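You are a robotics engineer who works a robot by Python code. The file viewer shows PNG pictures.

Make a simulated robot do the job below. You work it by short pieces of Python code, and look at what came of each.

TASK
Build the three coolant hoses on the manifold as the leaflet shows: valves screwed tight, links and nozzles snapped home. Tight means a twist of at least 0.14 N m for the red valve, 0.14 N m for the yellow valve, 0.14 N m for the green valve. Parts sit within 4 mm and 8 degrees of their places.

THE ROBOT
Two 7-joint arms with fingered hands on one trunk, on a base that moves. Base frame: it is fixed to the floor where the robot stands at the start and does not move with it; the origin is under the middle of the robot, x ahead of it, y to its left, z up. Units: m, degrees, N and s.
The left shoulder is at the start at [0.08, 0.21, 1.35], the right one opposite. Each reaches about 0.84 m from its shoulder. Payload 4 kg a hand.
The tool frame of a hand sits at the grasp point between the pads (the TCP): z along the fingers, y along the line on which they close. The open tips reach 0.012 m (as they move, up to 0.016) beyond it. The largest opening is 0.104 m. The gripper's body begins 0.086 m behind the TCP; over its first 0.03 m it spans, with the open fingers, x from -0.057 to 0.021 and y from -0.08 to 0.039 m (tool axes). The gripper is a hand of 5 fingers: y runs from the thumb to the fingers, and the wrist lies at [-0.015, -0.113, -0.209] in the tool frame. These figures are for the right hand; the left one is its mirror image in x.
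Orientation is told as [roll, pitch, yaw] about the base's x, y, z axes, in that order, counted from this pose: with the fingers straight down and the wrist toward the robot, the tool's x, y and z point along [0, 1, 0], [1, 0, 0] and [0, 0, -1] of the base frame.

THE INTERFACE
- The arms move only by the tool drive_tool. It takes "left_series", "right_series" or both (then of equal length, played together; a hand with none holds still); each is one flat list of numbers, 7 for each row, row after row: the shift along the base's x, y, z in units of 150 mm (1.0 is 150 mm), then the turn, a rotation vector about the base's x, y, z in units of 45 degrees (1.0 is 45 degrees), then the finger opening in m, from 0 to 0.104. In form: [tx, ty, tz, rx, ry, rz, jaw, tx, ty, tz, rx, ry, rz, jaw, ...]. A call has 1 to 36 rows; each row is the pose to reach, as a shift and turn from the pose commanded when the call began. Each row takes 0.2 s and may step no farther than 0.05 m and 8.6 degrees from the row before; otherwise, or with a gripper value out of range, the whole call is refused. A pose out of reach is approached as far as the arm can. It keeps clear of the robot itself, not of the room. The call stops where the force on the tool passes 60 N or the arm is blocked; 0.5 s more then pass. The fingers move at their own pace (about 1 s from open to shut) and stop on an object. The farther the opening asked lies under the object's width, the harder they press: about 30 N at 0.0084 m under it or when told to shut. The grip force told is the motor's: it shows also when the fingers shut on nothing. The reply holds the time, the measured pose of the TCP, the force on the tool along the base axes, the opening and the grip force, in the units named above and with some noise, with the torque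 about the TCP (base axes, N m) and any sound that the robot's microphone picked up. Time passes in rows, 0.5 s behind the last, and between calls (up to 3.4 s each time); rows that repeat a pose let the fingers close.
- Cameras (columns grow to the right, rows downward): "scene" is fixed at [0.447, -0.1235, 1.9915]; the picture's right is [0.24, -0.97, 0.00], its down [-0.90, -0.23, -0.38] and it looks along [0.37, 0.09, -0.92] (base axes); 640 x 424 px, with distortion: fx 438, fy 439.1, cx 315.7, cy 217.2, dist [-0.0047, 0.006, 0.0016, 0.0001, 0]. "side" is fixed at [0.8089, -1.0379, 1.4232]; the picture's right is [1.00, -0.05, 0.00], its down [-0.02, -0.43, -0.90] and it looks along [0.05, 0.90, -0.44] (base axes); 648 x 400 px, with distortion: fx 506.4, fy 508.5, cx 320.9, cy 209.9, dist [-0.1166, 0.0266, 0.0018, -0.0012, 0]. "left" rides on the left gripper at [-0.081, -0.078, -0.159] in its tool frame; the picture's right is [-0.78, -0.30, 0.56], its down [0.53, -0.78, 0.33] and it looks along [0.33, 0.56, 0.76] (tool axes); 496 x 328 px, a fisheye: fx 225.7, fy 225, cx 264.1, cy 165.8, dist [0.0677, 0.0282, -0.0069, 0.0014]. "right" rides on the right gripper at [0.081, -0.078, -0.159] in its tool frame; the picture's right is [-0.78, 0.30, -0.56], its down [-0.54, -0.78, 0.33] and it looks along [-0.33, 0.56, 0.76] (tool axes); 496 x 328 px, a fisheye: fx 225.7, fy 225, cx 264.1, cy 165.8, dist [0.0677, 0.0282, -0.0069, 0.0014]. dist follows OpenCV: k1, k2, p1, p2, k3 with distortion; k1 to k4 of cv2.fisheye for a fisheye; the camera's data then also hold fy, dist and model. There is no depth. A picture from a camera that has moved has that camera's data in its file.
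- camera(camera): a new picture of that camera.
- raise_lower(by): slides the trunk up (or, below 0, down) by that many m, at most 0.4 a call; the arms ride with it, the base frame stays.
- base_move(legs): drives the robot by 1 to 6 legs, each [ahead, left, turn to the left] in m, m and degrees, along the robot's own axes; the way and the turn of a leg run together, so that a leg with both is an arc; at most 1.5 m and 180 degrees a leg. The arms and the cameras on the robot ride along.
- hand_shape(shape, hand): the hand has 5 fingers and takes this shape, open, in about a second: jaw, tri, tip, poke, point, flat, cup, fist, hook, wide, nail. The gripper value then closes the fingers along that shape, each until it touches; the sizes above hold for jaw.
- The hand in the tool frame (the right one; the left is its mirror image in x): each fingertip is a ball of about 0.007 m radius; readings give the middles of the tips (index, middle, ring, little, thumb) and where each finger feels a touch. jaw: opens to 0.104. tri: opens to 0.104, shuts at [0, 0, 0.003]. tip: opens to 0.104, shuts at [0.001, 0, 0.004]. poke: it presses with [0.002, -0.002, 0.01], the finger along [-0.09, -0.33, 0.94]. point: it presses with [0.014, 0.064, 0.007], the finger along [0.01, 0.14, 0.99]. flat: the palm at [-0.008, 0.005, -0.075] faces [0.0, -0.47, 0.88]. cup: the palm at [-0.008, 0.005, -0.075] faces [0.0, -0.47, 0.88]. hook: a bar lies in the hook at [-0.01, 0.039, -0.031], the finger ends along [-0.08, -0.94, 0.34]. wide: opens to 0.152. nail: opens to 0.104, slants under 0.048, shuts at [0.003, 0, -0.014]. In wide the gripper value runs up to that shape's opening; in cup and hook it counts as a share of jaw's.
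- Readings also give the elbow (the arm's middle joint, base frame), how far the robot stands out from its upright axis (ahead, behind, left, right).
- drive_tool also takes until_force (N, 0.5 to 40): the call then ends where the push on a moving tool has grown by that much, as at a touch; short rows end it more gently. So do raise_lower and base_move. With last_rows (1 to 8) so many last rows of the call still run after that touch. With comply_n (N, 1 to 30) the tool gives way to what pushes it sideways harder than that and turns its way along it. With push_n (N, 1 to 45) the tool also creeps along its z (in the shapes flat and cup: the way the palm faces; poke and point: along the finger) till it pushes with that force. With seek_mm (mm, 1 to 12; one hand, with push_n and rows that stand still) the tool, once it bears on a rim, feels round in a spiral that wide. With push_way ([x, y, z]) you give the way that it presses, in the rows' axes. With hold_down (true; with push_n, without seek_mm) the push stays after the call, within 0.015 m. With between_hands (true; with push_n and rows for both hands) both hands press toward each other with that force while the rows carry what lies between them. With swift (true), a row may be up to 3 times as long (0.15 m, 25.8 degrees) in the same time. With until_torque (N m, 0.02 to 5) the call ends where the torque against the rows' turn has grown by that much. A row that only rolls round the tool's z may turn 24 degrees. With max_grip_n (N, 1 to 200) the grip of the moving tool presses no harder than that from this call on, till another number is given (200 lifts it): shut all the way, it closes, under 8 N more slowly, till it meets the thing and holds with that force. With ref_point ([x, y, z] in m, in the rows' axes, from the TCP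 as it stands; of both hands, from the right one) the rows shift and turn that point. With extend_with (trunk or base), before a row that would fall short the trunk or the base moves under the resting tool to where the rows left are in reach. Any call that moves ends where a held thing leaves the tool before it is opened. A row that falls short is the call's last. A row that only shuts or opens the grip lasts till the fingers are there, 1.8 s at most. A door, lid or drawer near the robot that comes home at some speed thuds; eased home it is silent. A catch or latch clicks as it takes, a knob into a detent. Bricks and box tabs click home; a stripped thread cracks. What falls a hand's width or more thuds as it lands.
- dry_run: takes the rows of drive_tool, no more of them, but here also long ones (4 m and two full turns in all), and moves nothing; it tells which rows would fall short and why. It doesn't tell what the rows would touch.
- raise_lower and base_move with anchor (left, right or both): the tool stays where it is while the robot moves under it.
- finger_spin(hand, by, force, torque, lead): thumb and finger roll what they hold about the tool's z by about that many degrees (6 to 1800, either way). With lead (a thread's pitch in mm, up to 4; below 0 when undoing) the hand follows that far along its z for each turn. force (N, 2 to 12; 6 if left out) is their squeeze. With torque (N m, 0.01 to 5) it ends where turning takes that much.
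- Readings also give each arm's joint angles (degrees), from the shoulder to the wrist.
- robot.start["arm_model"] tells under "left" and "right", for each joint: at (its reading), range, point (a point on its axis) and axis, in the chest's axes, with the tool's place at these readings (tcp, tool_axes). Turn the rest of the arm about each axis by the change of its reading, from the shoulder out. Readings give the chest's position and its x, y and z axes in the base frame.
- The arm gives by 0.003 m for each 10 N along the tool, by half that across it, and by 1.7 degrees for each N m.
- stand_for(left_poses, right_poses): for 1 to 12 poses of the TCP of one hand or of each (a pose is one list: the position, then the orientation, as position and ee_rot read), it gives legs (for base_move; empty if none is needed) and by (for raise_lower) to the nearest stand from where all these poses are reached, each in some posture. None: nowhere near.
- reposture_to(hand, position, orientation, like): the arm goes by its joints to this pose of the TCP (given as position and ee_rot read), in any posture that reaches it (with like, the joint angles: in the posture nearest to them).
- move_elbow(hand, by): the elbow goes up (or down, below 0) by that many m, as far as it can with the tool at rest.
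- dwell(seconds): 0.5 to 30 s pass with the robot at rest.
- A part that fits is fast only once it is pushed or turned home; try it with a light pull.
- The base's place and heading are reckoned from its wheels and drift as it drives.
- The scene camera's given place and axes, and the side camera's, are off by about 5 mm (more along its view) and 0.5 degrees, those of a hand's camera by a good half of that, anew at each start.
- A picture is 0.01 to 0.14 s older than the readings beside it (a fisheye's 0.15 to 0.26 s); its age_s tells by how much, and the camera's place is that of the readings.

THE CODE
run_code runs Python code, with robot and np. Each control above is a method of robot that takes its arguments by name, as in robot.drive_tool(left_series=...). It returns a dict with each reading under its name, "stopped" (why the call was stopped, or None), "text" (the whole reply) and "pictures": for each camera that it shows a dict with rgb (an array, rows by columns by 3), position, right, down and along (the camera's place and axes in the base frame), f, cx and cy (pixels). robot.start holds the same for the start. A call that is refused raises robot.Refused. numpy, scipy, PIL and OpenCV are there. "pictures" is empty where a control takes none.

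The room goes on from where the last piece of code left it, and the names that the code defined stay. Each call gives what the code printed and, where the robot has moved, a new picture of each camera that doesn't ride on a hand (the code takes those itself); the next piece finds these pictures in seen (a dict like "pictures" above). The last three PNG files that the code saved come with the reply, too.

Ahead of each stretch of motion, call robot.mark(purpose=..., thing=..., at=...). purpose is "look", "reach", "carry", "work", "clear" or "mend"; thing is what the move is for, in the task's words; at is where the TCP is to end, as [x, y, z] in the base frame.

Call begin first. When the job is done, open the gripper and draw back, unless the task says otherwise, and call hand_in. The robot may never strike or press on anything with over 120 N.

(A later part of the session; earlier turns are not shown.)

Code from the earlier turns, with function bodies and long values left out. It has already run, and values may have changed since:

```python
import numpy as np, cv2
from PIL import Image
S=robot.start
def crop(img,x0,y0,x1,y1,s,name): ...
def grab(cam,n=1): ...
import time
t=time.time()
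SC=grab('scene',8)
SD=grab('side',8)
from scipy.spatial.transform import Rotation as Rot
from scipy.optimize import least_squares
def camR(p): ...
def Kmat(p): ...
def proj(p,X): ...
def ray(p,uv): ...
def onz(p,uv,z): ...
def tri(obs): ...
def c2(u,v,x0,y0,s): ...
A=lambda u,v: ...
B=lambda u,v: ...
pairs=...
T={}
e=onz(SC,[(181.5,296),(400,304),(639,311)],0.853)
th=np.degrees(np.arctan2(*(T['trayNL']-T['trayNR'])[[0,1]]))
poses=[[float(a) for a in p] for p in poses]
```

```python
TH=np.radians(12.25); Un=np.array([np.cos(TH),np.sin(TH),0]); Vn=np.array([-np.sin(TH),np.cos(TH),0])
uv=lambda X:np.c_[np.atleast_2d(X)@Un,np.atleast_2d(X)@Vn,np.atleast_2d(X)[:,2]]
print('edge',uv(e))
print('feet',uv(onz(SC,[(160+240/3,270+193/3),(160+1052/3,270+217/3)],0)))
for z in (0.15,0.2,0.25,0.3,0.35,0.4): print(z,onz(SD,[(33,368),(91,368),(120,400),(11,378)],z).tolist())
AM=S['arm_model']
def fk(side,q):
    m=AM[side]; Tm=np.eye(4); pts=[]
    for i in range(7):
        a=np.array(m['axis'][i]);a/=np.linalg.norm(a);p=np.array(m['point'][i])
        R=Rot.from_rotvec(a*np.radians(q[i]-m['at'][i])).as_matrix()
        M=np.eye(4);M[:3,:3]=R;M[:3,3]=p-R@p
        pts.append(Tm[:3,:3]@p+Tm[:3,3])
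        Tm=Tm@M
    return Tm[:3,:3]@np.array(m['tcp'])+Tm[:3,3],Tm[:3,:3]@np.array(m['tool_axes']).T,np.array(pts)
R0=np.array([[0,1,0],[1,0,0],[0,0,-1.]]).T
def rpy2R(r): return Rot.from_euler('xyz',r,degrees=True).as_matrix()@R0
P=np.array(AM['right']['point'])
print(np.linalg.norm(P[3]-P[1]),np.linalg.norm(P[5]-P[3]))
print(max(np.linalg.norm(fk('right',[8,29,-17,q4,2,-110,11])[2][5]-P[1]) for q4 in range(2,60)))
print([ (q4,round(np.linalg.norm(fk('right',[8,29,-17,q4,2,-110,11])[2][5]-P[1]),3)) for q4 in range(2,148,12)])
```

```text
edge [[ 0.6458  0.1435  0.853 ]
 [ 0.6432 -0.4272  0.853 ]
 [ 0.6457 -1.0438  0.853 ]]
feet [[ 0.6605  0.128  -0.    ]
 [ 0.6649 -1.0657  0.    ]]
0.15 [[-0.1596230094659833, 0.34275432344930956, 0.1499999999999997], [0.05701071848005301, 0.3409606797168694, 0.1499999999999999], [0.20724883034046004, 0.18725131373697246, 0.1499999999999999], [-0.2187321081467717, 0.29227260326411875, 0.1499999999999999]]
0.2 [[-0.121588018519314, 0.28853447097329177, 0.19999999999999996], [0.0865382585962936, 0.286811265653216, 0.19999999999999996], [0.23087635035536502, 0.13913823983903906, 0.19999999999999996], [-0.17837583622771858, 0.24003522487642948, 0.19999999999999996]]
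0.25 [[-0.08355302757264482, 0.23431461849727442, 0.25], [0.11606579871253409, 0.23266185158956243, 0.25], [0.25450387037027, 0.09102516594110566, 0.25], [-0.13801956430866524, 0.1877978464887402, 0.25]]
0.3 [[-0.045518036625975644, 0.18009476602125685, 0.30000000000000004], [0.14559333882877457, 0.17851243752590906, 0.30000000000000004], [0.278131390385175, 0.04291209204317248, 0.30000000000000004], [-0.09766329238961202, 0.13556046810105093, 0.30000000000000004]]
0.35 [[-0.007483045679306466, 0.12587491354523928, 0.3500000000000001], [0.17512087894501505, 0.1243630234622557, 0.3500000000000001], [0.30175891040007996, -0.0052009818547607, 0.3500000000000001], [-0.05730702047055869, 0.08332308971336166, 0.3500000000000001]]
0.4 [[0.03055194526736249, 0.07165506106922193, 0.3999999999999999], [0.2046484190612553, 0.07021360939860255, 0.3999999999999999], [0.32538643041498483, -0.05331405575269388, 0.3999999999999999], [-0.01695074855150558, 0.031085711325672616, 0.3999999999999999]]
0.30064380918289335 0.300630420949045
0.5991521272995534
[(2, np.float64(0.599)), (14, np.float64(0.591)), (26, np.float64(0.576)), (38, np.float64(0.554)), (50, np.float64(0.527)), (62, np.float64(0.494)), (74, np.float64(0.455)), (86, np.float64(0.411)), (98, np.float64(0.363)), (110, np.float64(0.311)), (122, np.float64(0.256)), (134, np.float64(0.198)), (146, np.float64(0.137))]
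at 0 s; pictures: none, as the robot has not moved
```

```python
C=lambda u,v:c2(u,v,355,65,6); D=lambda u,v:c2(u,v,410,125,4.5)
for nm,a,b in [('leafTL',(127,62),(393,45)),('leafBL',(66,677),(43,598))]:
    X,e_=tri([(SC,C(*a)),(SD,D(*b))]); print(nm,uv(X),e_)
blue={'b_farL':((358,103),(706,143)),'b_L1':((130,540),(270,127)),'b_L2':((312,473),(361,179)),'b_mid':((732,586),(342,353)),'b_front':((879,764),(191,444)),'b_R1':((1180,364),(707,540)),'b_R2':((1274,252),(871,573))}
A7=lambda u,v:c2(u,v,190,175,7)
for k,(a,b) in blue.items():
    X,e_=tri([(SC,A7(*a)),(SD,B(*b))]); T[k]=X
for k in T:
    if k[0] in 'hvgbfnc' and k!='f5': print(k,T[k],uv(T[k])[0])
lo,hi=np.array(AM['right']['range']).T
def ik(pos,R,q0,side='right'):
    def f(q):
        p,Rq,pts=fk(side,q)
        return np.r_[(p-pos)*1000,np.degrees(Rot.from_matrix(Rq@R.T).as_rotvec())*3,0.01*(q-q0)]
    r=least_squares(f,np.clip(q0,lo+6,hi-6),bounds=(lo+5,hi-5),max_nfev=60)
    return r.x,np.linalg.norm(r.fun[:6])
def test(u0,v0,th,zc,yawf):
    c=Un*u0+Vn*v0+[0,0,zc]; Rb=Rot.from_euler('z',12.25+th,degrees=True).as_matrix()
    out=[]
    for k,dz in [('h_red',0.03),('h_grn',0.03),('h_yel',0.2),('vy',-0.02),('b_L1',-0.02),('g1',-0.02),('b_front',-0.02),('b_front',0.1),('g6',-0.02),('b_R2',-0.02),('b_farL',-0.02)]:
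        p=T[k]+[0,0,dz]; y=yawf(k)
        q,er=ik(Rb.T@(p-c),Rb.T@rpy2R([0,0,12.25+y]),np.array([8,29,-17,100,2,-90,11.]))
        out.append((k,round(er,1),np.round(q).astype(int).tolist(),round(fk('right',q)[2][3][2]+zc,2)))
    return out
for st in [(0.35,0.0,25,1.33),(0.36,-0.1,40,1.35)]:
    print(st)
    for o in test(*st,lambda k:10 if k[0]=='h' else 20): print('  ',o)
```

```text
leafTL [[ 1.1645 -0.3434  1.1189]] [array([ 0.82, -2.4 ]), array([-2.51,  1.74])]
leafBL [[ 1.0144 -0.343   0.8567]] [array([ 0.41, -2.15]), array([-2.64,  1.35])]
h_red [1.1191 0.1878 0.8988] [ 1.1335 -0.0539  0.8988]
h_yel [1.1333 0.1134 0.8988] [ 1.1315 -0.1296  0.8988]
h_grn [1.1474 0.0396 0.8982] [ 1.1297 -0.2047  0.8982]
vy [0.879  0.2358 0.9157] [0.9091 0.0439 0.9157]
vg [0.8939 0.1666 0.9159] [ 0.9089 -0.0269  0.9159]
vr [0.9088 0.0982 0.9149] [ 0.909  -0.0969  0.9149]
g1 [0.6735 0.154  0.8932] [0.6909 0.0076 0.8932]
g2 [0.8444 0.1547 0.892 ] [ 0.858 -0.028  0.892]
g3 [0.815  0.0017 0.8905] [ 0.7969 -0.1713  0.8905]
g4 [0.9019 0.0219 0.8912] [ 0.8861 -0.17    0.8912]
g5 [0.9572 0.0409 0.8904] [ 0.9441 -0.1631  0.8904]
g6 [ 0.7648 -0.1686  0.8909] [ 0.7116 -0.327   0.8909]
g7 [ 0.8438 -0.1746  0.8901] [ 0.7876 -0.3496  0.8901]
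flare [ 0.9424 -0.058   0.8969] [ 0.9086 -0.2567  0.8969]
needle [0.8064 0.2155 0.9144] [0.8338 0.0394 0.9144]
cone [ 0.7601 -0.0603  0.898 ] [ 0.73   -0.2203  0.898 ]
b_farL [0.9258 0.2119 0.8913] [0.9497 0.0107 0.8913]
b_L1 [0.73  0.239 0.893] [0.7641 0.0787 0.893 ]
b_L2 [0.7721 0.1812 0.8915] [0.793  0.0132 0.8915]
b_mid [0.7672 0.0147 0.8912] [ 0.7529 -0.1484  0.8912]
b_front [ 0.714  -0.0551  0.8912] [ 0.6861 -0.2054  0.8912]
b_R1 [ 0.8962 -0.1299  0.888 ] [ 0.8482 -0.3171  0.888 ]
b_R2 [ 0.9504 -0.1562  0.8887] [ 0.8956 -0.3543  0.8887]
(0.35, 0.0, 25, 1.33)
   ('h_red', np.float64(0.0), [21, 51, -10, 38, 8, -51, 1], np.float64(1.13))
   ('h_grn', np.float64(0.0), [36, 50, -5, 39, 17, -54, -22], np.float64(1.12))
   ('h_yel', np.float64(0.0), [29, 60, -6, 55, 11, -78, -7], np.float64(1.16))
   ('vy', np.float64(0.0), [12, 12, -16, 88, -3, -64, 10], np.float64(1.03))
   ('b_L1', np.float64(0.0), [1, -8, -23, 102, -21, -62, 30], np.float64(1.04))
   ('g1', np.float64(0.0), [1, -31, -17, 116, -23, -52, 25], np.float64(1.08))
   ('b_front', np.float64(0.0), [25, -39, 25, 117, 45, -56, -54], np.float64(1.11))
   ('b_front', np.float64(0.0), [38, -29, 29, 137, 43, -87, -49], np.float64(1.08))
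   ('g6', np.float64(0.0), [50, -8, 36, 101, 41, -88, -79], np.float64(1.04))
   ('b_R2', np.float64(0.0), [58, 20, 11, 74, 30, -77, -67], np.float64(1.04))
   ('b_farL', np.float64(0.0), [16, 16, -13, 79, 2, -58, 2], np.float64(1.04))
(0.36, -0.1, 40, 1.35)
   ('h_red', np.float64(0.0), [29, 42, -8, 49, 0, -54, 9], np.float64(1.11))
   ('h_grn', np.float64(0.0), [45, 38, -2, 55, 10, -57, -15], np.float64(1.1))
   ('h_yel', np.float64(0.0), [36, 50, -4, 69, 5, -82, -2], np.float64(1.14))
   ('vy', np.float64(0.0), [13, 9, -13, 87, -12, -62, 23], np.float64(1.05))
   ('b_L1', np.float64(0.0), [1, -4, -25, 95, -29, -66, 49], np.float64(1.05))
   ('g1', np.float64(0.0), [-1, -25, -23, 109, -38, -60, 52], np.float64(1.09))
   ('b_front', np.float64(0.0), [5, -59, 14, 118, 12, -24, 2], np.float64(1.21))
   ('b_front', np.float64(0.0), [32, -61, 20, 142, 36, -49, -32], np.float64(1.22))
   ('g6', np.float64(0.0), [47, -31, 38, 107, 54, -68, -73], np.float64(1.1))
   ('b_R2', np.float64(0.0), [57, 6, 24, 86, 31, -75, -66], np.float64(1.05))
   ('b_farL', np.float64(0.0), [18, 11, -10, 80, -6, -55, 14], np.float64(1.05))
at 0 s; pictures: none, as the robot has not moved
```

```python
robot.mark(purpose="reach",thing="red valve",at=[0.80,0.24,1.127])
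r=robot.base_move(legs=[[0.353,-0.019,37]])
print(r['text'])
HR=grab('right',4); HL=grab('left',2)
crop(HR['rgb'],0,0,496,328,3,'a.png'); crop(HL['rgb'],0,0,496,328,2,'b.png')
```

```text
time: 3.1
left_position: [0.5064, 0.5374, 1.129]
left_ee_rot: [0.0, 0.2, 36.7]
left_force: [-0.1, -0.8, 0.5]
left_moment: [-0.01, 0.02, -0.03]
left_grip_width: 0.1036
left_grasp_force: 0.0
left_shape: jaw
left_fingertips: [[-0.0064, 0.0571, 0.0028], [0.0109, 0.0586, 0.0039], [0.0276, 0.0602, -0.0006], [0.043, 0.0573, -0.0187], [-0.0005, -0.0596, 0.0023]]
left_joint angles: [30.3, 22.5, -14.8, 130.9, 16.0, -115.4, -3.0]
left_elbow: [0.3113, 0.4011, 1.0622]
right_position: [0.8103, 0.2401, 1.1256]
right_ee_rot: [-0.1, 0.2, 36.6]
right_force: [0.3, -0.3, 0.1]
right_moment: [-0.02, -0.01, 0.03]
right_grip_width: 0.1034
right_grasp_force: 0.1
right_shape: jaw
right_fingertips: [[0.0066, 0.058, 0.0028], [-0.0108, 0.0591, 0.0042], [-0.0284, 0.0594, 0.0004], [-0.0427, 0.0576, -0.0189], [0.0, -0.0596, 0.0022]]
right_joint angles: [7.9, 29.1, -16.9, 118.5, 2.5, -109.9, 11.3]
right_elbow: [0.6432, 0.0301, 1.0783]
trunk travel left (down, up): [-0.725, 0.115]
robot x, y, heading: [0.3383, 0.0907, 36.6]
stands out: [0.543, 0.27, 0.322, 0.286]
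chest position: [0.3421, 0.0948, 1.3494]
chest axes: [[0.802, 0.5973, -0.003], [-0.5973, 0.802, -0.0004], [0.0022, 0.0021, 1.0]]
at 3 s; pictures: scene, side, a.png, b.png
```

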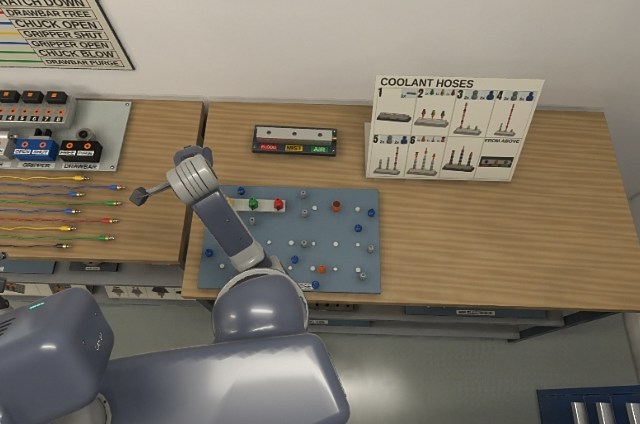

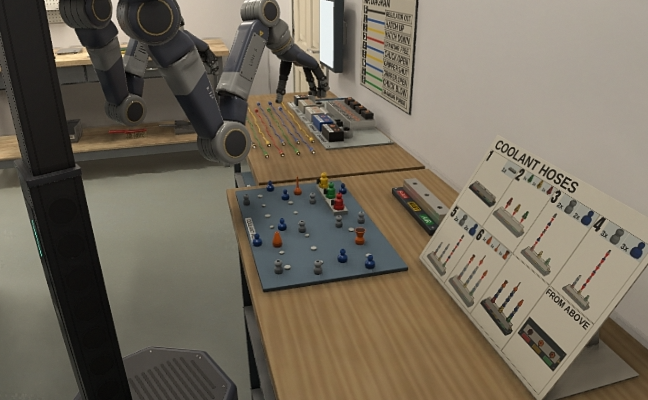

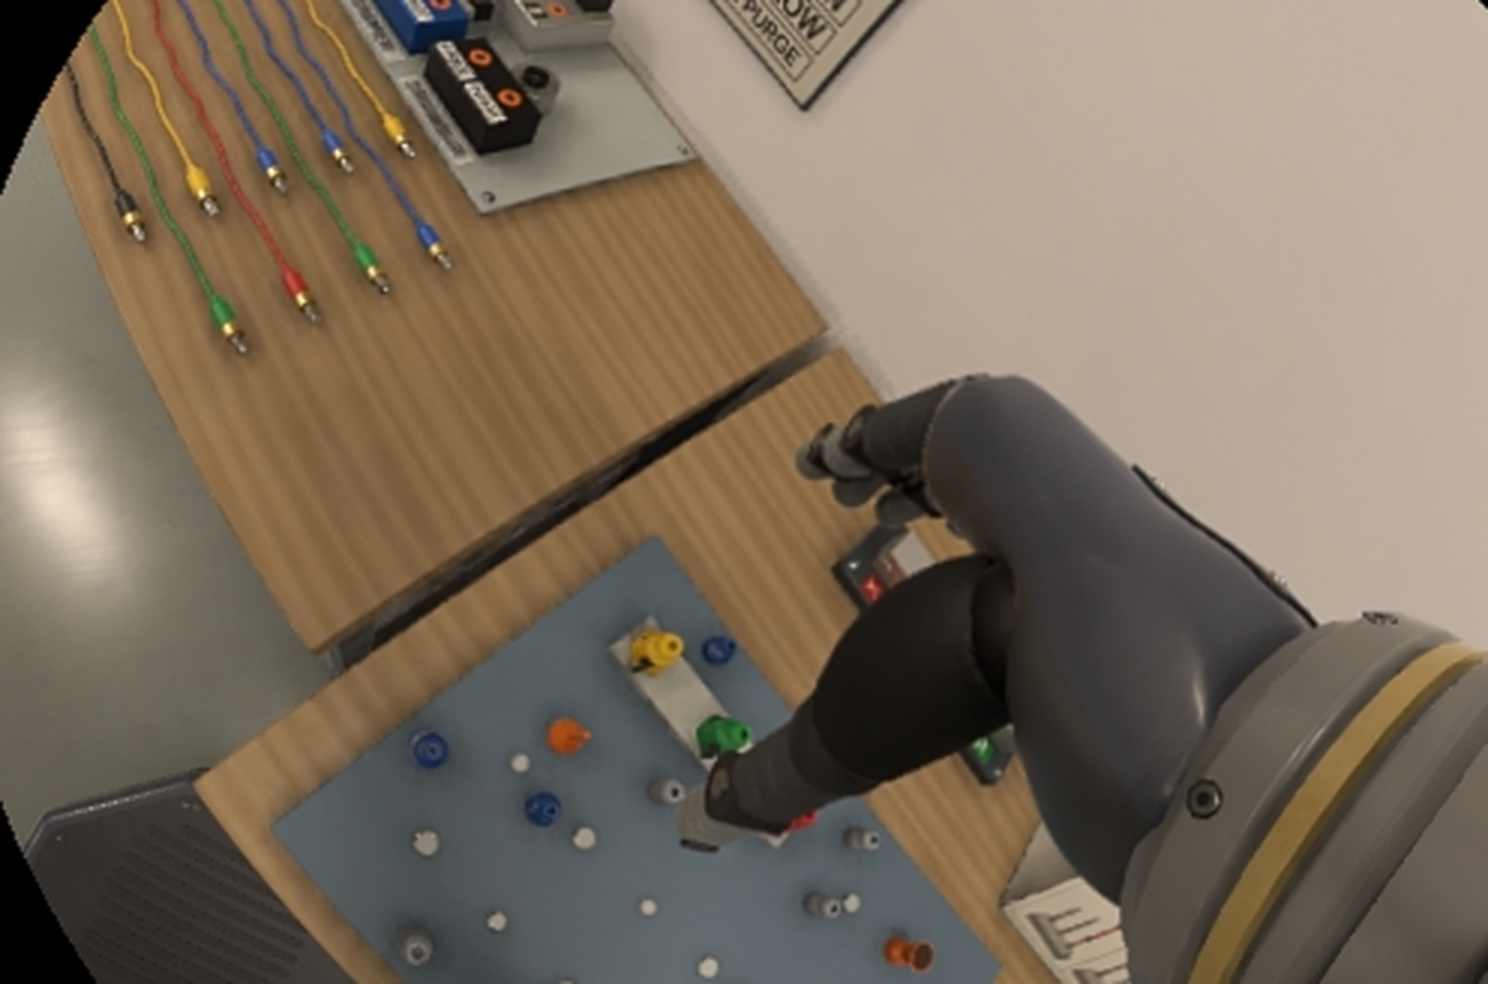

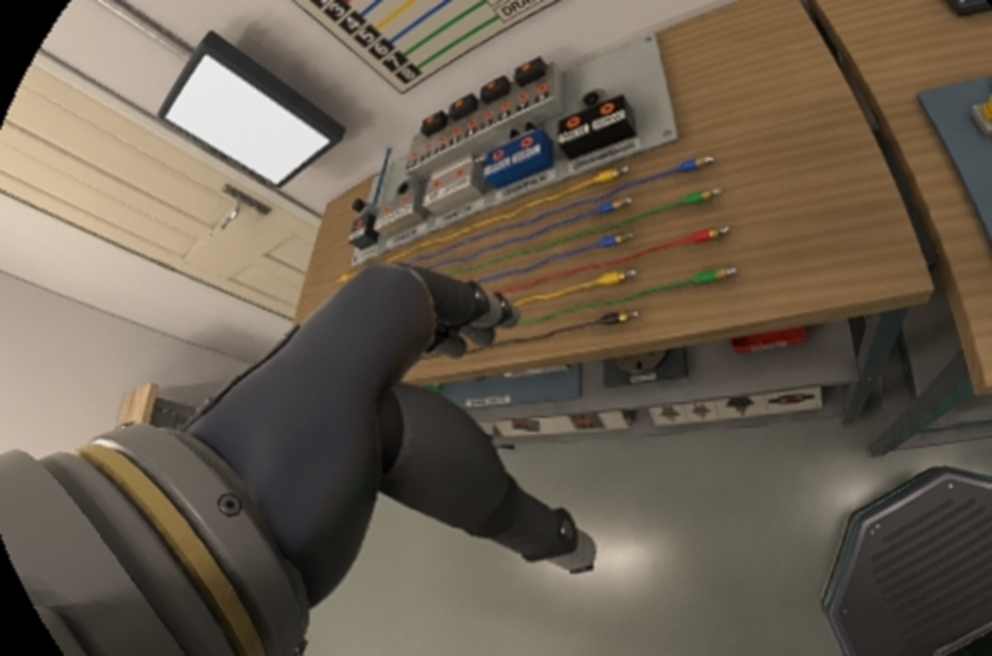

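```python
LAST=r; LOG=[]; PICS={}
PICS['p0']=(HR,dict(pos=np.array(r['right_position']),rot=np.array(r['right_ee_rot'])))
def upd(r):
    global LAST
    if 'right_position' in r: LAST=r; LOG.append({k:v for k,v in r.items() if k!='pictures'})
    return r
def pos(): return np.array(LAST['right_position'],float)
def rot(): return rpy2R(LAST['right_ee_rot'])
def show(r=None):
    r=r or LAST
    for l in r['text'].split('\n'):
        if not (l.startswith('left_') or l.startswith('trunk') or l.startswith('robot x') or l.startswith('stands') or l.startswith('chest')): print(l)
    if r.get('stopped'): print('STOPPED',r['stopped'])
def mkrows(poses,p0=None,Rs=None):
    p0=pos() if p0 is None else p0; Rs=rot() if Rs is None else Rs
    out=[]
    for p,R,j in poses:
        out+=list((np.array(p)-p0)/0.15)+list(np.degrees(Rot.from_matrix(R@Rs.T).as_rotvec())/45)+[j]
    return [float(x) for x in out]
def path(wps,rpy,jaw,vmax=0.04,jaw0=None,blend=0.04,rot_by=0.85,nmin=2):
    # smooth path from the present pose through waypoints (corners rounded), turning and opening on the way
    pts=[pos()]+[np.array(w,float) for w in wps]
    dense=[pts[0]]
    for i in range(1,len(pts)-1):
        a,b,c=pts[i-1],pts[i],pts[i+1]
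        la,lc=np.linalg.norm(b-a),np.linalg.norm(c-b)
        s=b+(a-b)/la*min(blend,la*0.5); e=b+(c-b)/lc*min(blend,lc*0.5)
        for t in np.linspace(0,1,12): dense.append((1-t)**2*s+2*t*(1-t)*b+t*t*e)
    dense.append(pts[-1]); dense=np.array(dense)
    sl=np.r_[0,np.cumsum(np.linalg.norm(np.diff(dense,axis=0),axis=1)+1e-9)]
    Rs=rot(); Rt=Rs if rpy is None else (rpy if np.shape(rpy)==(3,3) else rpy2R(rpy)); rv=Rot.from_matrix(Rt@Rs.T).as_rotvec()
    n=nmin
    while True:
        t=np.arange(1,n+1)/n
        a=0.25; prof=np.where(t<a,t*t/(2*a*(1-a)),np.where(t>1-a,1-(1-t)**2/(2*a*(1-a)),(t-a/2)/(1-a)))
        rp=np.clip(prof/rot_by,0,1)
        if np.max(np.diff(np.r_[0,prof]))*sl[-1]<=vmax and np.max(np.diff(np.r_[0,rp]))*np.degrees(np.linalg.norm(rv))<=8.0: break
        n+=1
    out=[]
    for s,q in zip(prof,rp):
        p=np.array([np.interp(s*sl[-1],sl,dense[:,k]) for k in range(3)])
        out.append((p,Rot.from_rotvec(rv*q).as_matrix()@Rs,jaw))
    return out
def drive(poses,**kw):
    return upd(robot.drive_tool(right_series=mkrows(poses),**kw))
def dry(poses): return robot.dry_run(right_series=mkrows(poses))['text']
def hpic(name,n=4):
    p=grab('right',n); PICS[name]=(p,dict(pos=pos(),rot=np.array(LAST['right_ee_rot']),tips=np.array(LAST['right_fingertips']),w=LAST['right_grip_width'])); return p
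tgt=T['vr']+[0,0,0.065]
print(dry(path([tgt],[0,0,20],0.045)))
robot.mark(purpose="reach",thing="red valve",at=[float(x) for x in tgt])
r=upd(robot.hand_shape(shape='tip',hand='right')); 
r=drive(path([tgt],[0,0,20],0.045)); show()
p=hpic('p1',6); crop(p['rgb'],0,0,496,328,3,'a.png')
```

```text
every row is in reach
right fingertips at the last pose, as now bent (base frame): [[0.96, 0.122, 0.979], [0.966, 0.106, 0.978], [0.972, 0.09, 0.982], [0.976, 0.075, 1.001], [0.852, 0.076, 0.98]]
time: 6.6
right_position: [0.9089, 0.0991, 0.9798]
right_ee_rot: [0.1, 0.3, 20.1]
right_force: [-0.5, -0.6, 0.8]
right_moment: [0.0, -0.01, 0.0]
right_grip_width: 0.0439
right_grasp_force: 0.0
right_shape: tip
right_fingertips: [[-0.0006, 0.0293, 0.004], [-0.01, -0.0037, -0.0472], [-0.0251, -0.0072, -0.0549], [-0.0364, -0.008, -0.0616], [0.0001, -0.0319, 0.0028]]
right_joint angles: [26.4, 8.2, -5.0, 105.7, 3.7, -77.2, -4.2]
right_elbow: [0.5531, -0.0264, 1.0473]
right joints allow a turn about the tool's z of: [200.0, -200.0]
at 7 s; pictures: scene, side, a.png
```

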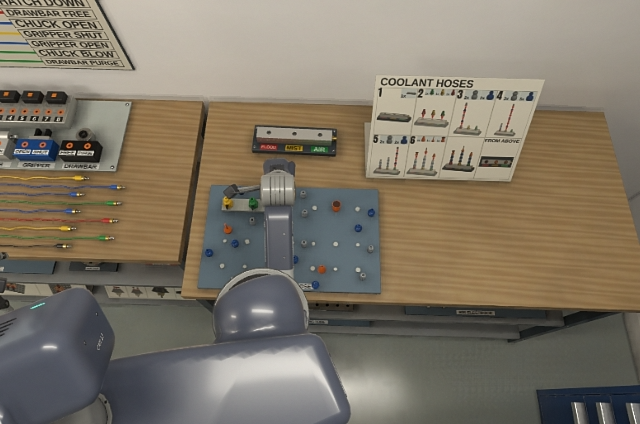

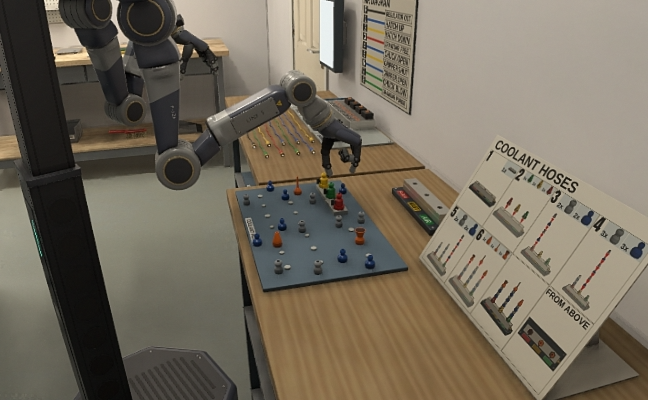

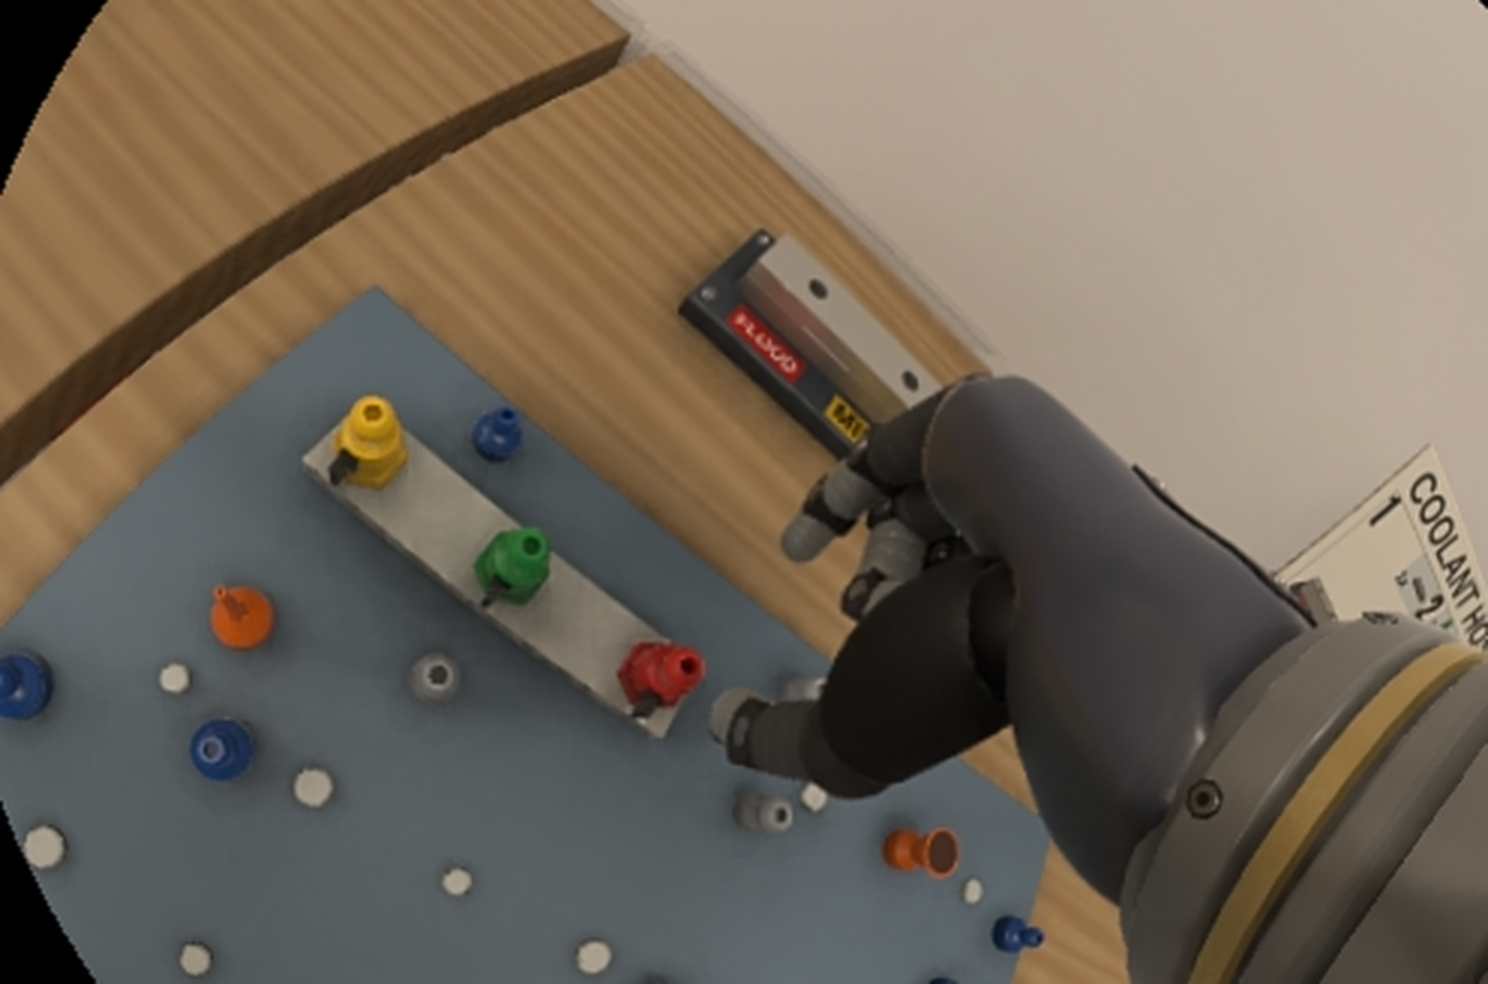

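```python
for i in range(4):
    q=robot.camera(camera='right'); pp=q['pictures']['right']; print(pp['position'],pp['along'],pp['right'],pp['age_s'],list(q.keys()) if i==0 else '')
p=grab('right',12); PICS['p1']=(p,PICS['p1'][1])
crop(p['rgb'],40,110,280,280,6,'a.png')
crop(p['rgb'],195,150,300,265,10,'b.png')
SD1=grab('side',8)
crop(SD1['rgb'],300,120,380,230,10,'c.png')
```

```text
[0.8094 0.148  1.1398] [ 0.6338 -0.1211 -0.7639] [ 0.5467 -0.6284  0.5534] 0.187 ['stopped', 'text', 'taken', 'pictures']
[0.8094 0.148  1.1398] [ 0.6338 -0.1211 -0.7639] [ 0.5467 -0.6284  0.5534] 0.187 
[0.8094 0.148  1.1398] [ 0.6338 -0.1211 -0.7639] [ 0.5467 -0.6284  0.5534] 0.187 
[0.8094 0.148  1.1398] [ 0.6338 -0.1211 -0.7639] [ 0.5467 -0.6284  0.5534] 0.187
at 7 s; pictures: a.png, b.png, c.png
```

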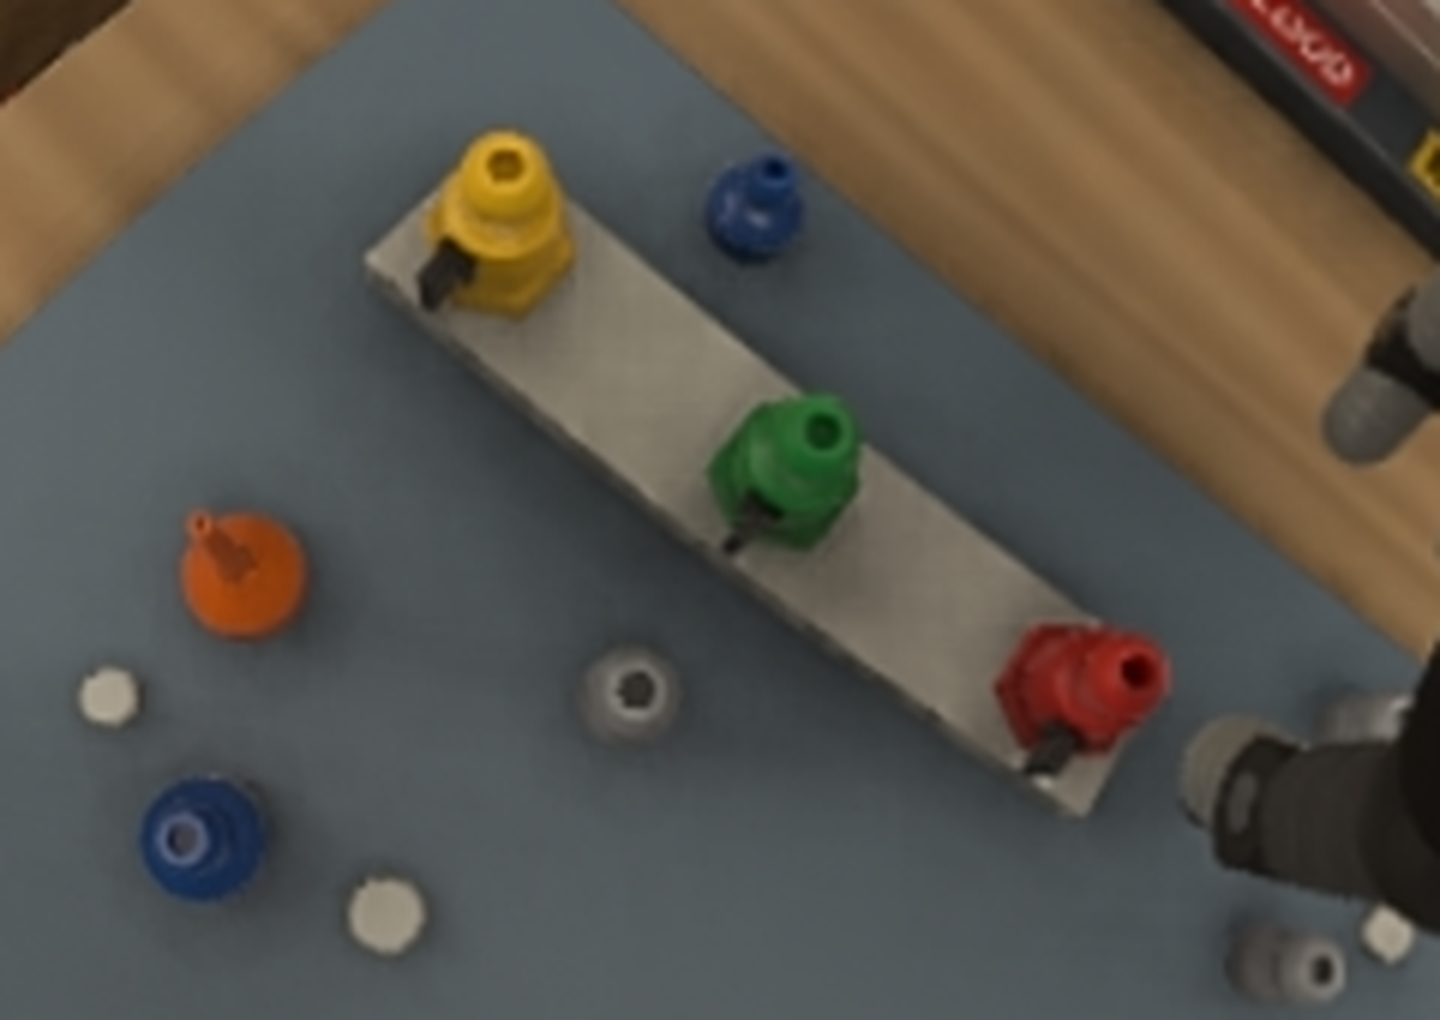

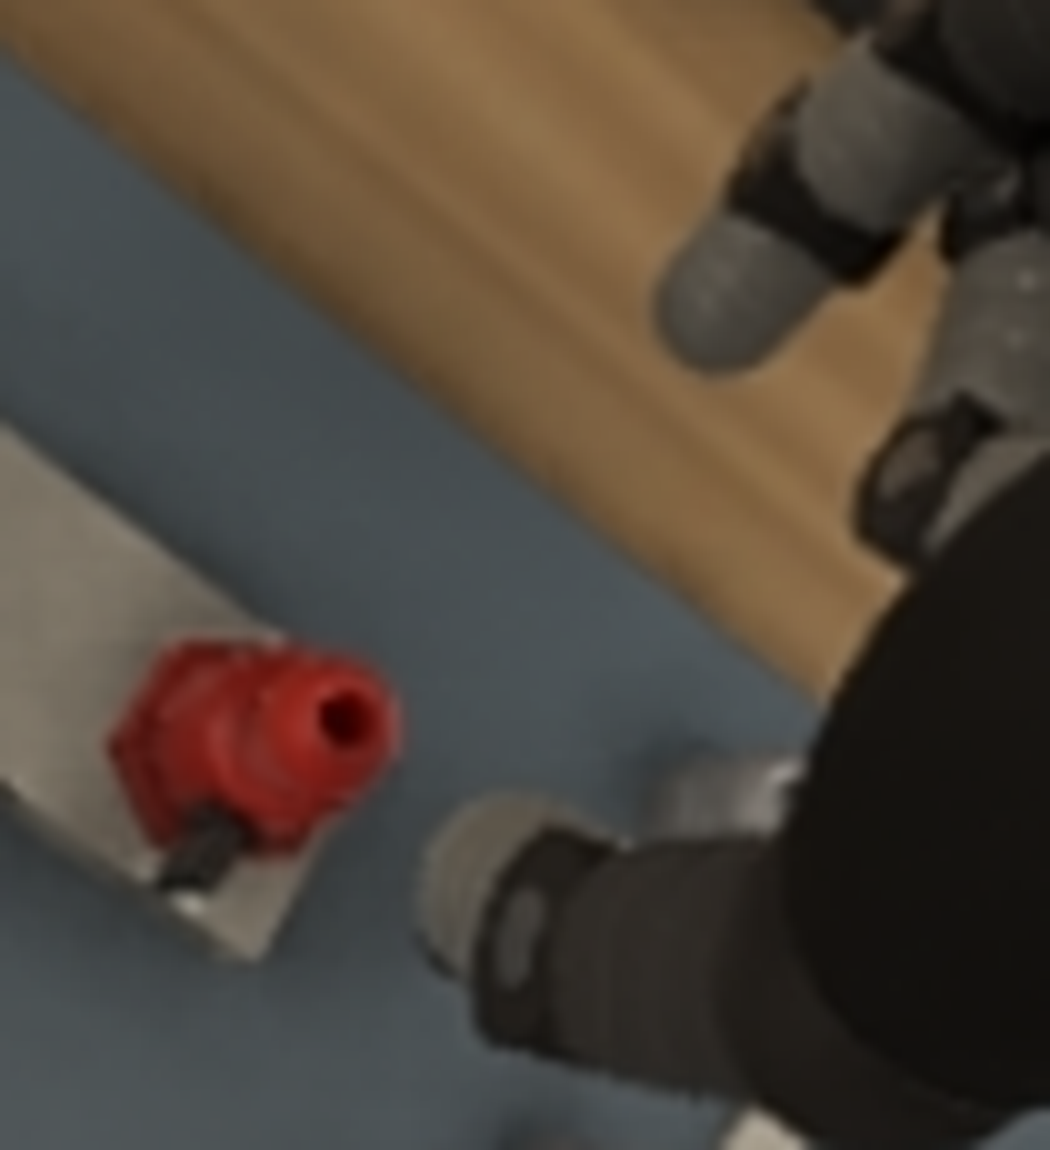

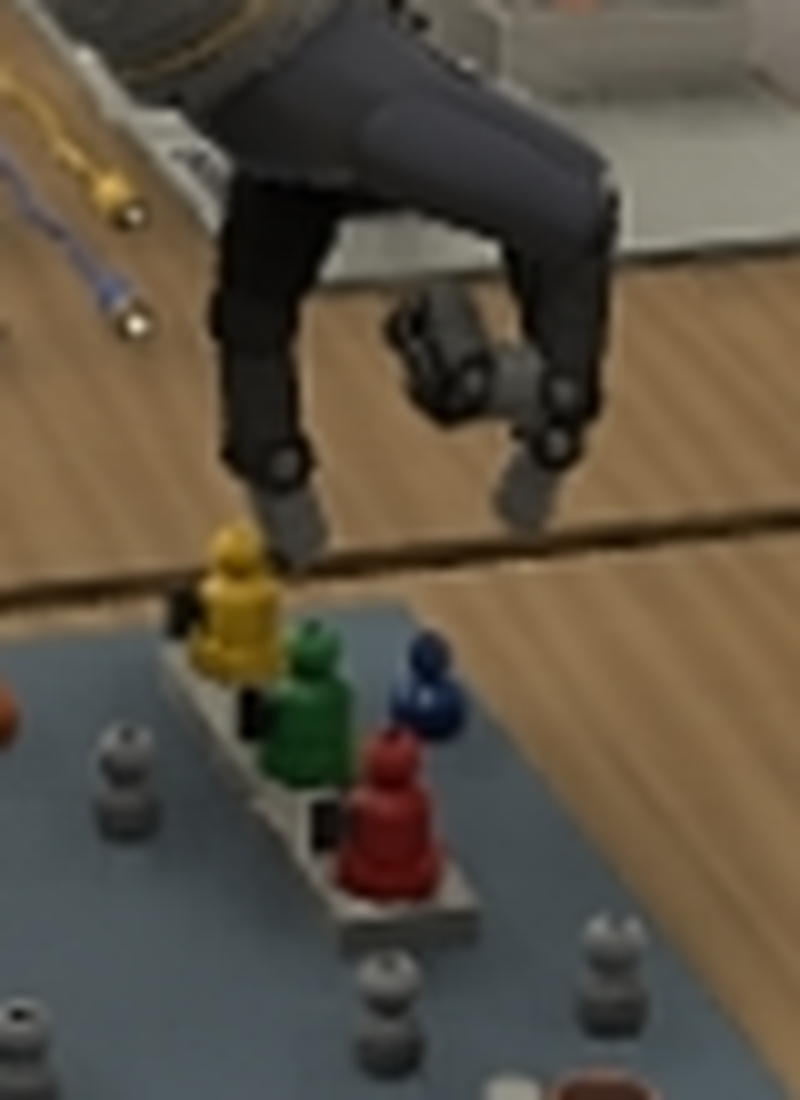

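```python
from scipy.ndimage import map_coordinates, gaussian_filter, label
def lum(p,ch=None):
    f=p['rgbf'] if 'rgbf' in p else p['rgb'].astype(np.float32)
    return f.mean(2) if ch is None else f[...,ch]
def blob(p,uv0,rad,sign,ch=None,frac=0.5):
    L=lum(p,ch)*sign; s=8; c=np.array(uv0,float)
    for it in range(3):
        g=np.arange(-rad*s,rad*s+1)/s; X,Y=np.meshgrid(g,g)
        Wn=map_coordinates(L,[c[1]+Y,c[0]+X],order=3,mode='nearest'); rr=np.hypot(X,Y)
        pk=Wn[rr<rad*0.45].max(); ring=Wn[(rr>rad*0.8)&(rr<=rad)]
        bg=np.percentile(ring,75 if sign<0 else 50)
        m=(Wn>bg+frac*(pk-bg))&(rr<=rad); lb,n=label(m)
        idx=np.unravel_index(np.argmax(np.where(rr<rad*0.45,Wn,-1e9)),Wn.shape); m=lb==lb[idx]
        c=c+[X[m].mean(),Y[m].mean()]
    return c
OBS=[] # (picture name, point name, uv, sigma)
PICS['SC']=(SC,None); PICS['SD']=(SD,None)
def add(pn,k,uv_,sig): OBS.append((pn,k,np.array(uv_,float),sig))
isdisc=lambda k:k[0] in 'def' and k[1].isdigit()
for k,(a,b) in pairs.items():
    a=A(*a);b=B(*b)
    if isdisc(k): a=blob(SC,a,4.5,1); b=blob(SD,b,4.5,1); add('SC',k,a,0.15); add('SD',k,b,0.25)
    elif k[0]=='h': add('SC',k,blob(SC,a,3.5,-1),0.15); add('SD',k,blob(SD,b,3.5,-1),0.15)
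    else: add('SC',k,a,0.4); add('SD',k,b,0.5)
for k,(a,b) in blue.items(): add('SC',k,A7(*a),0.6); add('SD',k,B(*b),0.6)
for k,a in {'e1':(243,462),'e4':(708,473),'d5':(858,654),'e7':(1175,487),'f7':(1172,238)}.items():
    add('SC',k,blob(SC,A7(*a),4.5,1),0.15); T[k]=onz(SC,A7(*a),0.867)[0]
E=lambda u,v:c2(u,v,0,0,3)
def addh(pn,d,conv=E,rd=8,rh=3.5):
    p=PICS[pn][0]
    for k,a in d.items():
        a=conv(*a)
        if isdisc(k): b=blob(p,a,rd,1); sg=0.2
        elif k[0]=='h': b=blob(p,a,rh+2,-1); sg=0.15
        elif k[0]=='g': b=blob(p,a,rh,-1); sg=0.25
        else: b=a; sg=0.4
        if np.linalg.norm(b-a)>1: print('moved',pn,k,b-a)
        add(pn,k,b,sg)
addh('p0',{'vy':(674,645),'vg':(738,735),'needle':(588,736),'g2':(674,792),'b_L1':(432,748),'b_L2':(550,810),'g1':(413,950),'d1':(426,843),'d2':(497,920),'e1':(520,763),'e2':(584,837),'e3':(648,907),'e4':(708,967),'g4':(832,908),'g5':(872,839),'flare':(922,956),'trayFL':(655,533),'trayNL':(272,828)},rd=6.5,rh=2.5)
addh('p1',{'h_red':(818,288),'h_yel':(910,381),'trayFL':(376,285),'d1':(44,846),'d2':(195,958),'e1':(174,678),'e2':(313,787),'e3':(456,881),'e4':(593,957),'f7':(972,890),'flare':(941,853)},rd=9)
F=lambda u,v:c2(u,v,40,110,6)
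addh('p1',{'vy':(505,165),'vg':(822,431),'vr':(1136,669),'b_farL':(774,169),'needle':(200,524),'g2':(637,691),'b_L2':(183,838),'g4':(1322,970)},conv=F)
# fingertips (tool frame points) seen by a camera
TIPOBS=[('p1','p1',0,c2(716,313,195,150,10),0.5)]
PICS['SD1']=(SD1,PICS['p1'][1]); 
TIPOBS+=[('SD1','p1',0,c2(523,506,300,120,10),0.4),('SD1','p1',4,c2(296,535,300,120,10),0.6)]
def adj(p,d):
    # d: shift (camera axes, m) and turn (camera axes, rad)
    R=camR(p); q=dict(p); q['position']=np.array(p['position'])+R.T@d[:3]
    Rn=Rot.from_rotvec(d[3:6]).as_matrix().T@R; q['right'],q['down'],q['along']=Rn; return q
def camkey(pn): return 'SC' if pn.startswith('SC') else 'SD' if pn.startswith('SD') else 'H'
CAL={'SC':np.zeros(6),'SD':np.zeros(6),'H':np.zeros(6)}
def cam(pn): return adj(PICS[pn][0],CAL[camkey(pn)])
EXTRA=[]
def bundle(verbose=True):
    global CAL
    names=sorted({o[1] for o in OBS}); ix={k:i for i,k in enumerate(names)}
    pns=sorted({o[0] for o in OBS}|{o[0] for o in TIPOBS}); hp=[p for p in pns if camkey(p)=='H']
    x0=np.r_[CAL['SC'],CAL['SD'],CAL['H'],np.zeros(6*len(hp)),np.concatenate([T[k] for k in names])]
    grp={pn:[o for o in OBS if o[0]==pn] for pn in pns}
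    def cams(x):
        cl={'SC':x[:6],'SD':x[6:12],'H':x[12:18]}
        return {pn:adj(PICS[pn][0],cl[camkey(pn)]+(x[18+6*hp.index(pn):24+6*hp.index(pn)] if pn in hp else 0)) for pn in pns}
    def f(x):
        cs=cams(x); X=x[18+6*len(hp):].reshape(-1,3); out=[]
        for pn in pns:
            g=grp[pn]
            if g: out.append(((proj(cs[pn],X[[ix[o[1]] for o in g]])-[o[2] for o in g])/np.array([o[3] for o in g])[:,None]).ravel())
        for pn,st,i,uv_,sg in TIPOBS:
            s=PICS[st][1]; W=s['pos']+rpy2R(s['rot'])@s['tips'][i]; out.append((proj(cs[pn],W)[0]-uv_)/sg)
        fx=np.array([.012]*3+[np.radians(0.9)]*3); out+= [x[:6]/fx,x[6:12]/fx,x[12:18]/np.array([.002]*3+[np.radians(0.25)]*3)]
        out.append(x[18:18+6*len(hp)]/np.tile([.0002]*3+[np.radians(0.05)]*3,len(hp)))
        for pref in (lambda k:isdisc(k),lambda k:k[:2]=='h_',lambda k:k in('vr','vg','vy'),lambda k:k[0]=='g' and k[1].isdigit(),lambda k:k[:2]=='b_',lambda k:k[:4]=='tray'):
            z=np.array([X[ix[k],2] for k in names if pref(k)])
            if len(z): out.append((z-z.mean())/0.0002)
        for fn in EXTRA: out.append(np.atleast_1d(fn(lambda k:X[ix[k]])))
        return np.concatenate(out)
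    r=least_squares(f,x0,loss='soft_l1',f_scale=1.5,x_scale=1e-3)
    x=r.x; CAL={'SC':x[:6],'SD':x[6:12],'H':x[12:18]}; X=x[18+6*len(hp):].reshape(-1,3)
    cov=np.linalg.inv(r.jac.T@r.jac); sd_=np.sqrt(np.diag(cov))[18+6*len(hp):].reshape(-1,3)
    for k in names: T[k]=X[ix[k]].copy()
    cs=cams(x)
    print('rms',np.sqrt(np.mean(r.fun**2)))
    for k,v in CAL.items(): print(k,v[:3]*1000,np.degrees(v[3:]))
    for o in OBS:
        e=proj(cs[o[0]],T[o[1]])[0]-o[2]
        if np.linalg.norm(e)>3*o[3]: print('res',o[0],o[1],e)
    for pn,st,i,uv_,sg in TIPOBS:
        s=PICS[st][1]; print('tip',pn,i,proj(cs[pn],s['pos']+rpy2R(s['rot'])@s['tips'][i])[0]-uv_)
    if verbose:
        for k in names:
            if not isdisc(k) or k=='d1': print(k,T[k],uv(T[k])[0,:2],np.round(sd_[ix[k]]*1000,1))
bundle()
```

```text
moved p0 g1 [1.3988 1.6274]
rms 0.5766974166273195
SC [ 5.3776 -0.6048 -4.9511] [ 0.1695 -0.0899 -0.0729]
SD [-0.945  -2.9161  4.8254] [-0.0343 -0.33   -0.3431]
H [ 1.0277  0.3443 -3.2399] [-0.1512  0.1087 -0.0733]
res SC b_farL [-1.0622 -1.8822]
res SC b_L1 [-1.6303 -1.603 ]
res p0 vg [ 1.7237 -0.2644]
tip p1 0 [ 0.1441 -0.1129]
tip SD1 0 [-0.0169 -0.0154]
tip SD1 4 [-0.5576 -0.0668]
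b_L1 [0.7283 0.2403 0.8964] [0.7627 0.0803] [1. 1. 1.]
b_L2 [0.7703 0.1801 0.8964] [0.791  0.0125] [0.8 0.8 1. ]
b_R1 [ 0.8939 -0.1335  0.8964] [ 0.8452 -0.3201] [1.7 1.7 1. ]
b_R2 [ 0.9477 -0.1589  0.8964] [ 0.8924 -0.3564] [1.5 1.7 1. ]
b_farL [0.9249 0.2125 0.8964] [0.9489 0.0114] [1.  0.8 1. ]
b_front [ 0.7126 -0.059   0.8964] [ 0.6839 -0.2089] [1.5 1.7 1. ]
b_mid [0.7653 0.0111 0.8964] [ 0.7502 -0.1516] [1.6 1.7 1. ]
cone [ 0.7581 -0.0645  0.9042] [ 0.7272 -0.2239] [1.2 1.4 1.6]
d1 [0.7032 0.1945 0.8749] [0.7285 0.0408] [0.9 0.9 0.9]
flare [ 0.9388 -0.0609  0.9038] [ 0.9045 -0.2587] [0.9 1.  1.2]
g1 [0.6708 0.1492 0.898 ] [0.6872 0.0035] [0.9 0.9 0.9]
g2 [0.8412 0.1509 0.8979] [ 0.8541 -0.031 ] [0.7 0.6 0.9]
g3 [ 0.8122 -0.0027  0.8979] [ 0.7932 -0.175 ] [1.1 1.2 0.9]
g4 [0.8989 0.0184 0.8979] [ 0.8823 -0.1728] [0.7 0.7 0.9]
g5 [0.9536 0.0372 0.898 ] [ 0.9398 -0.166 ] [0.9 0.8 0.9]
g6 [ 0.7633 -0.1726  0.8979] [ 0.7093 -0.3306] [1.3 1.4 0.9]
g7 [ 0.8416 -0.1782  0.8979] [ 0.7847 -0.3528] [1.3 1.4 0.9]
h_grn [1.1412 0.0362 0.9077] [ 1.1229 -0.2067] [1.1 1.  0.9]
h_red [1.1125 0.1833 0.9077] [ 1.1261 -0.0569] [1.1 0.8 0.9]
h_yel [1.127  0.1095 0.9077] [ 1.1245 -0.1321] [1.1 0.8 0.9]
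needle [0.8029 0.2105 0.9215] [0.8293 0.0353] [0.8 0.8 1.4]
trayFL [0.9256 0.3045 0.8689] [0.9691 0.1012] [1.1 1.  1.1]
trayFR [ 1.0274 -0.1635  0.8689] [ 0.9694 -0.3778] [1.3 1.5 1.1]
trayNL [0.6332 0.2383 0.8689] [0.6693 0.0985] [1.1 1.1 1.1]
trayNR [ 0.7359 -0.2276  0.8689] [ 0.6709 -0.3786] [1.5 1.5 1.1]
vg [0.8893 0.1636 0.921 ] [ 0.9037 -0.0288] [0.8 0.6 1. ]
vr [0.9047 0.0957 0.921 ] [ 0.9044 -0.0984] [0.8 0.7 1. ]
vy [0.8747 0.2321 0.921 ] [0.904  0.0413] [0.9 0.7 1. ]
at 7 s; pictures: none, as the robot has not moved
```

```python
def rect(c,X,half=(0.025,0.035),s=14000,up=np.array([0,0,1.]),grid=0.005,gain=1.0,marks=()):
    # view of the plane through X that faces the camera horizontally (vertical plane), with a mm grid
    d=np.array(X)-c['position']; h=np.array([d[0],d[1],0]); h/=np.linalg.norm(h); rt=np.cross(h,up)
    a=np.arange(-half[0],half[0],1/s); b=np.arange(half[1],-half[1],-1/s); AA,BB=np.meshgrid(a,b)
    Pn=np.array(X)+AA[...,None]*rt+BB[...,None]*up
    q=proj(c,Pn.reshape(-1,3)).reshape(AA.shape+(2,)).astype(np.float32)
    im=np.clip(cv2.remap(c['rgbf'],q[...,0],q[...,1],cv2.INTER_CUBIC)*gain,0,255).astype(np.uint8)
    ov=im.copy()
    for g in np.arange(-0.1,0.1,grid):
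        w=(255,255,255) if abs(g)>1e-6 else (0,255,255)
        cv2.line(ov,(int((g+half[0])*s),0),(int((g+half[0])*s),im.shape[0]),w,1); cv2.line(ov,(0,int((half[1]-g)*s)),(im.shape[1],int((half[1]-g)*s)),w,1)
    return cv2.addWeighted(im,0.7,ov,0.3,0)
def save(ims,name):
    H=max(i.shape[0] for i in ims); Image.fromarray(np.hstack([np.pad(i,((0,H-i.shape[0]),(0,6),(0,0))) for i in ims])).save(name)
def zoom(c,X,r=22,s=14,circles=(),pts=(),gain=1.0,lines=()):
    q=proj(c,X)[0]; x0,y0=q-r
    M=np.array([[s,0,-x0*s],[0,s,-y0*s]],np.float32)
    im=np.clip(cv2.warpAffine(c['rgbf'],M,(2*r*s,2*r*s),flags=cv2.INTER_CUBIC)*gain,0,255).astype(np.uint8)
    t=np.linspace(0,2*np.pi,60)
    for cc in circles:
        Cc,rad=cc[:2]; col=cc[2] if len(cc)>2 else (0,255,255)
        if rad<0:
            d=np.array(Cc)-c['position']; d/=np.linalg.norm(d); e1=np.cross(d,[0,0,1.]); e1/=np.linalg.norm(e1); e2=np.cross(d,e1)
        else: e1,e2=np.array([1.,0,0]),np.array([0,1.,0])
        w=(proj(c,np.array(Cc)+abs(rad)*(np.outer(np.cos(t),e1)+np.outer(np.sin(t),e2)))-[x0,y0])*s
        cv2.polylines(im,[np.round(w*16).astype(np.int32)],False,col,1,cv2.LINE_AA,4)
    for Pp in pts:
        w=(proj(c,Pp)[0]-[x0,y0])*s; cv2.drawMarker(im,(int(round(w[0])),int(round(w[1]))),(255,255,0),cv2.MARKER_CROSS,12,1)
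    for L in lines:
        w=(proj(c,L)-[x0,y0])*s; cv2.polylines(im,[np.round(w*16).astype(np.int32)],False,(255,0,255),1,cv2.LINE_AA,4)
    return im
Z=lambda z:np.array([0,0,z])
def valve_c(X): return [(X,0.003),(X+Z(-0.0065),-0.0072),(X+Z(-0.017),0.010),(X+Z(-0.034),0.010),(X+Z(-0.04),0.0135,(255,255,0))]
def lever(X): return [np.array([X-Un*0.010+Z(-0.018),X-Un*0.019+Z(-0.018),X-Un*0.019+Z(-0.032),X-Un*0.010+Z(-0.032)])]
save([zoom(cam('p1'),T[k]+Z(-0.02),r=20,s=12,circles=valve_c(T[k]),lines=lever(T[k]),gain=1.4) for k in ('vr','vg','vy')],'a.png')
save([rect(cam('SD'),T[k]+Z(-0.022),gain=1.5) for k in ('vr','vy')],'b.png')
save([rect(cam('SD'),T[k]+Z(-0.015),half=(0.015,0.035),s=10000,gain=1.6) for k in ('b_R1','g6','cone','flare','needle')],'c.png')
```

```text
at 7 s; pictures: a.png, b.png, c.png
```

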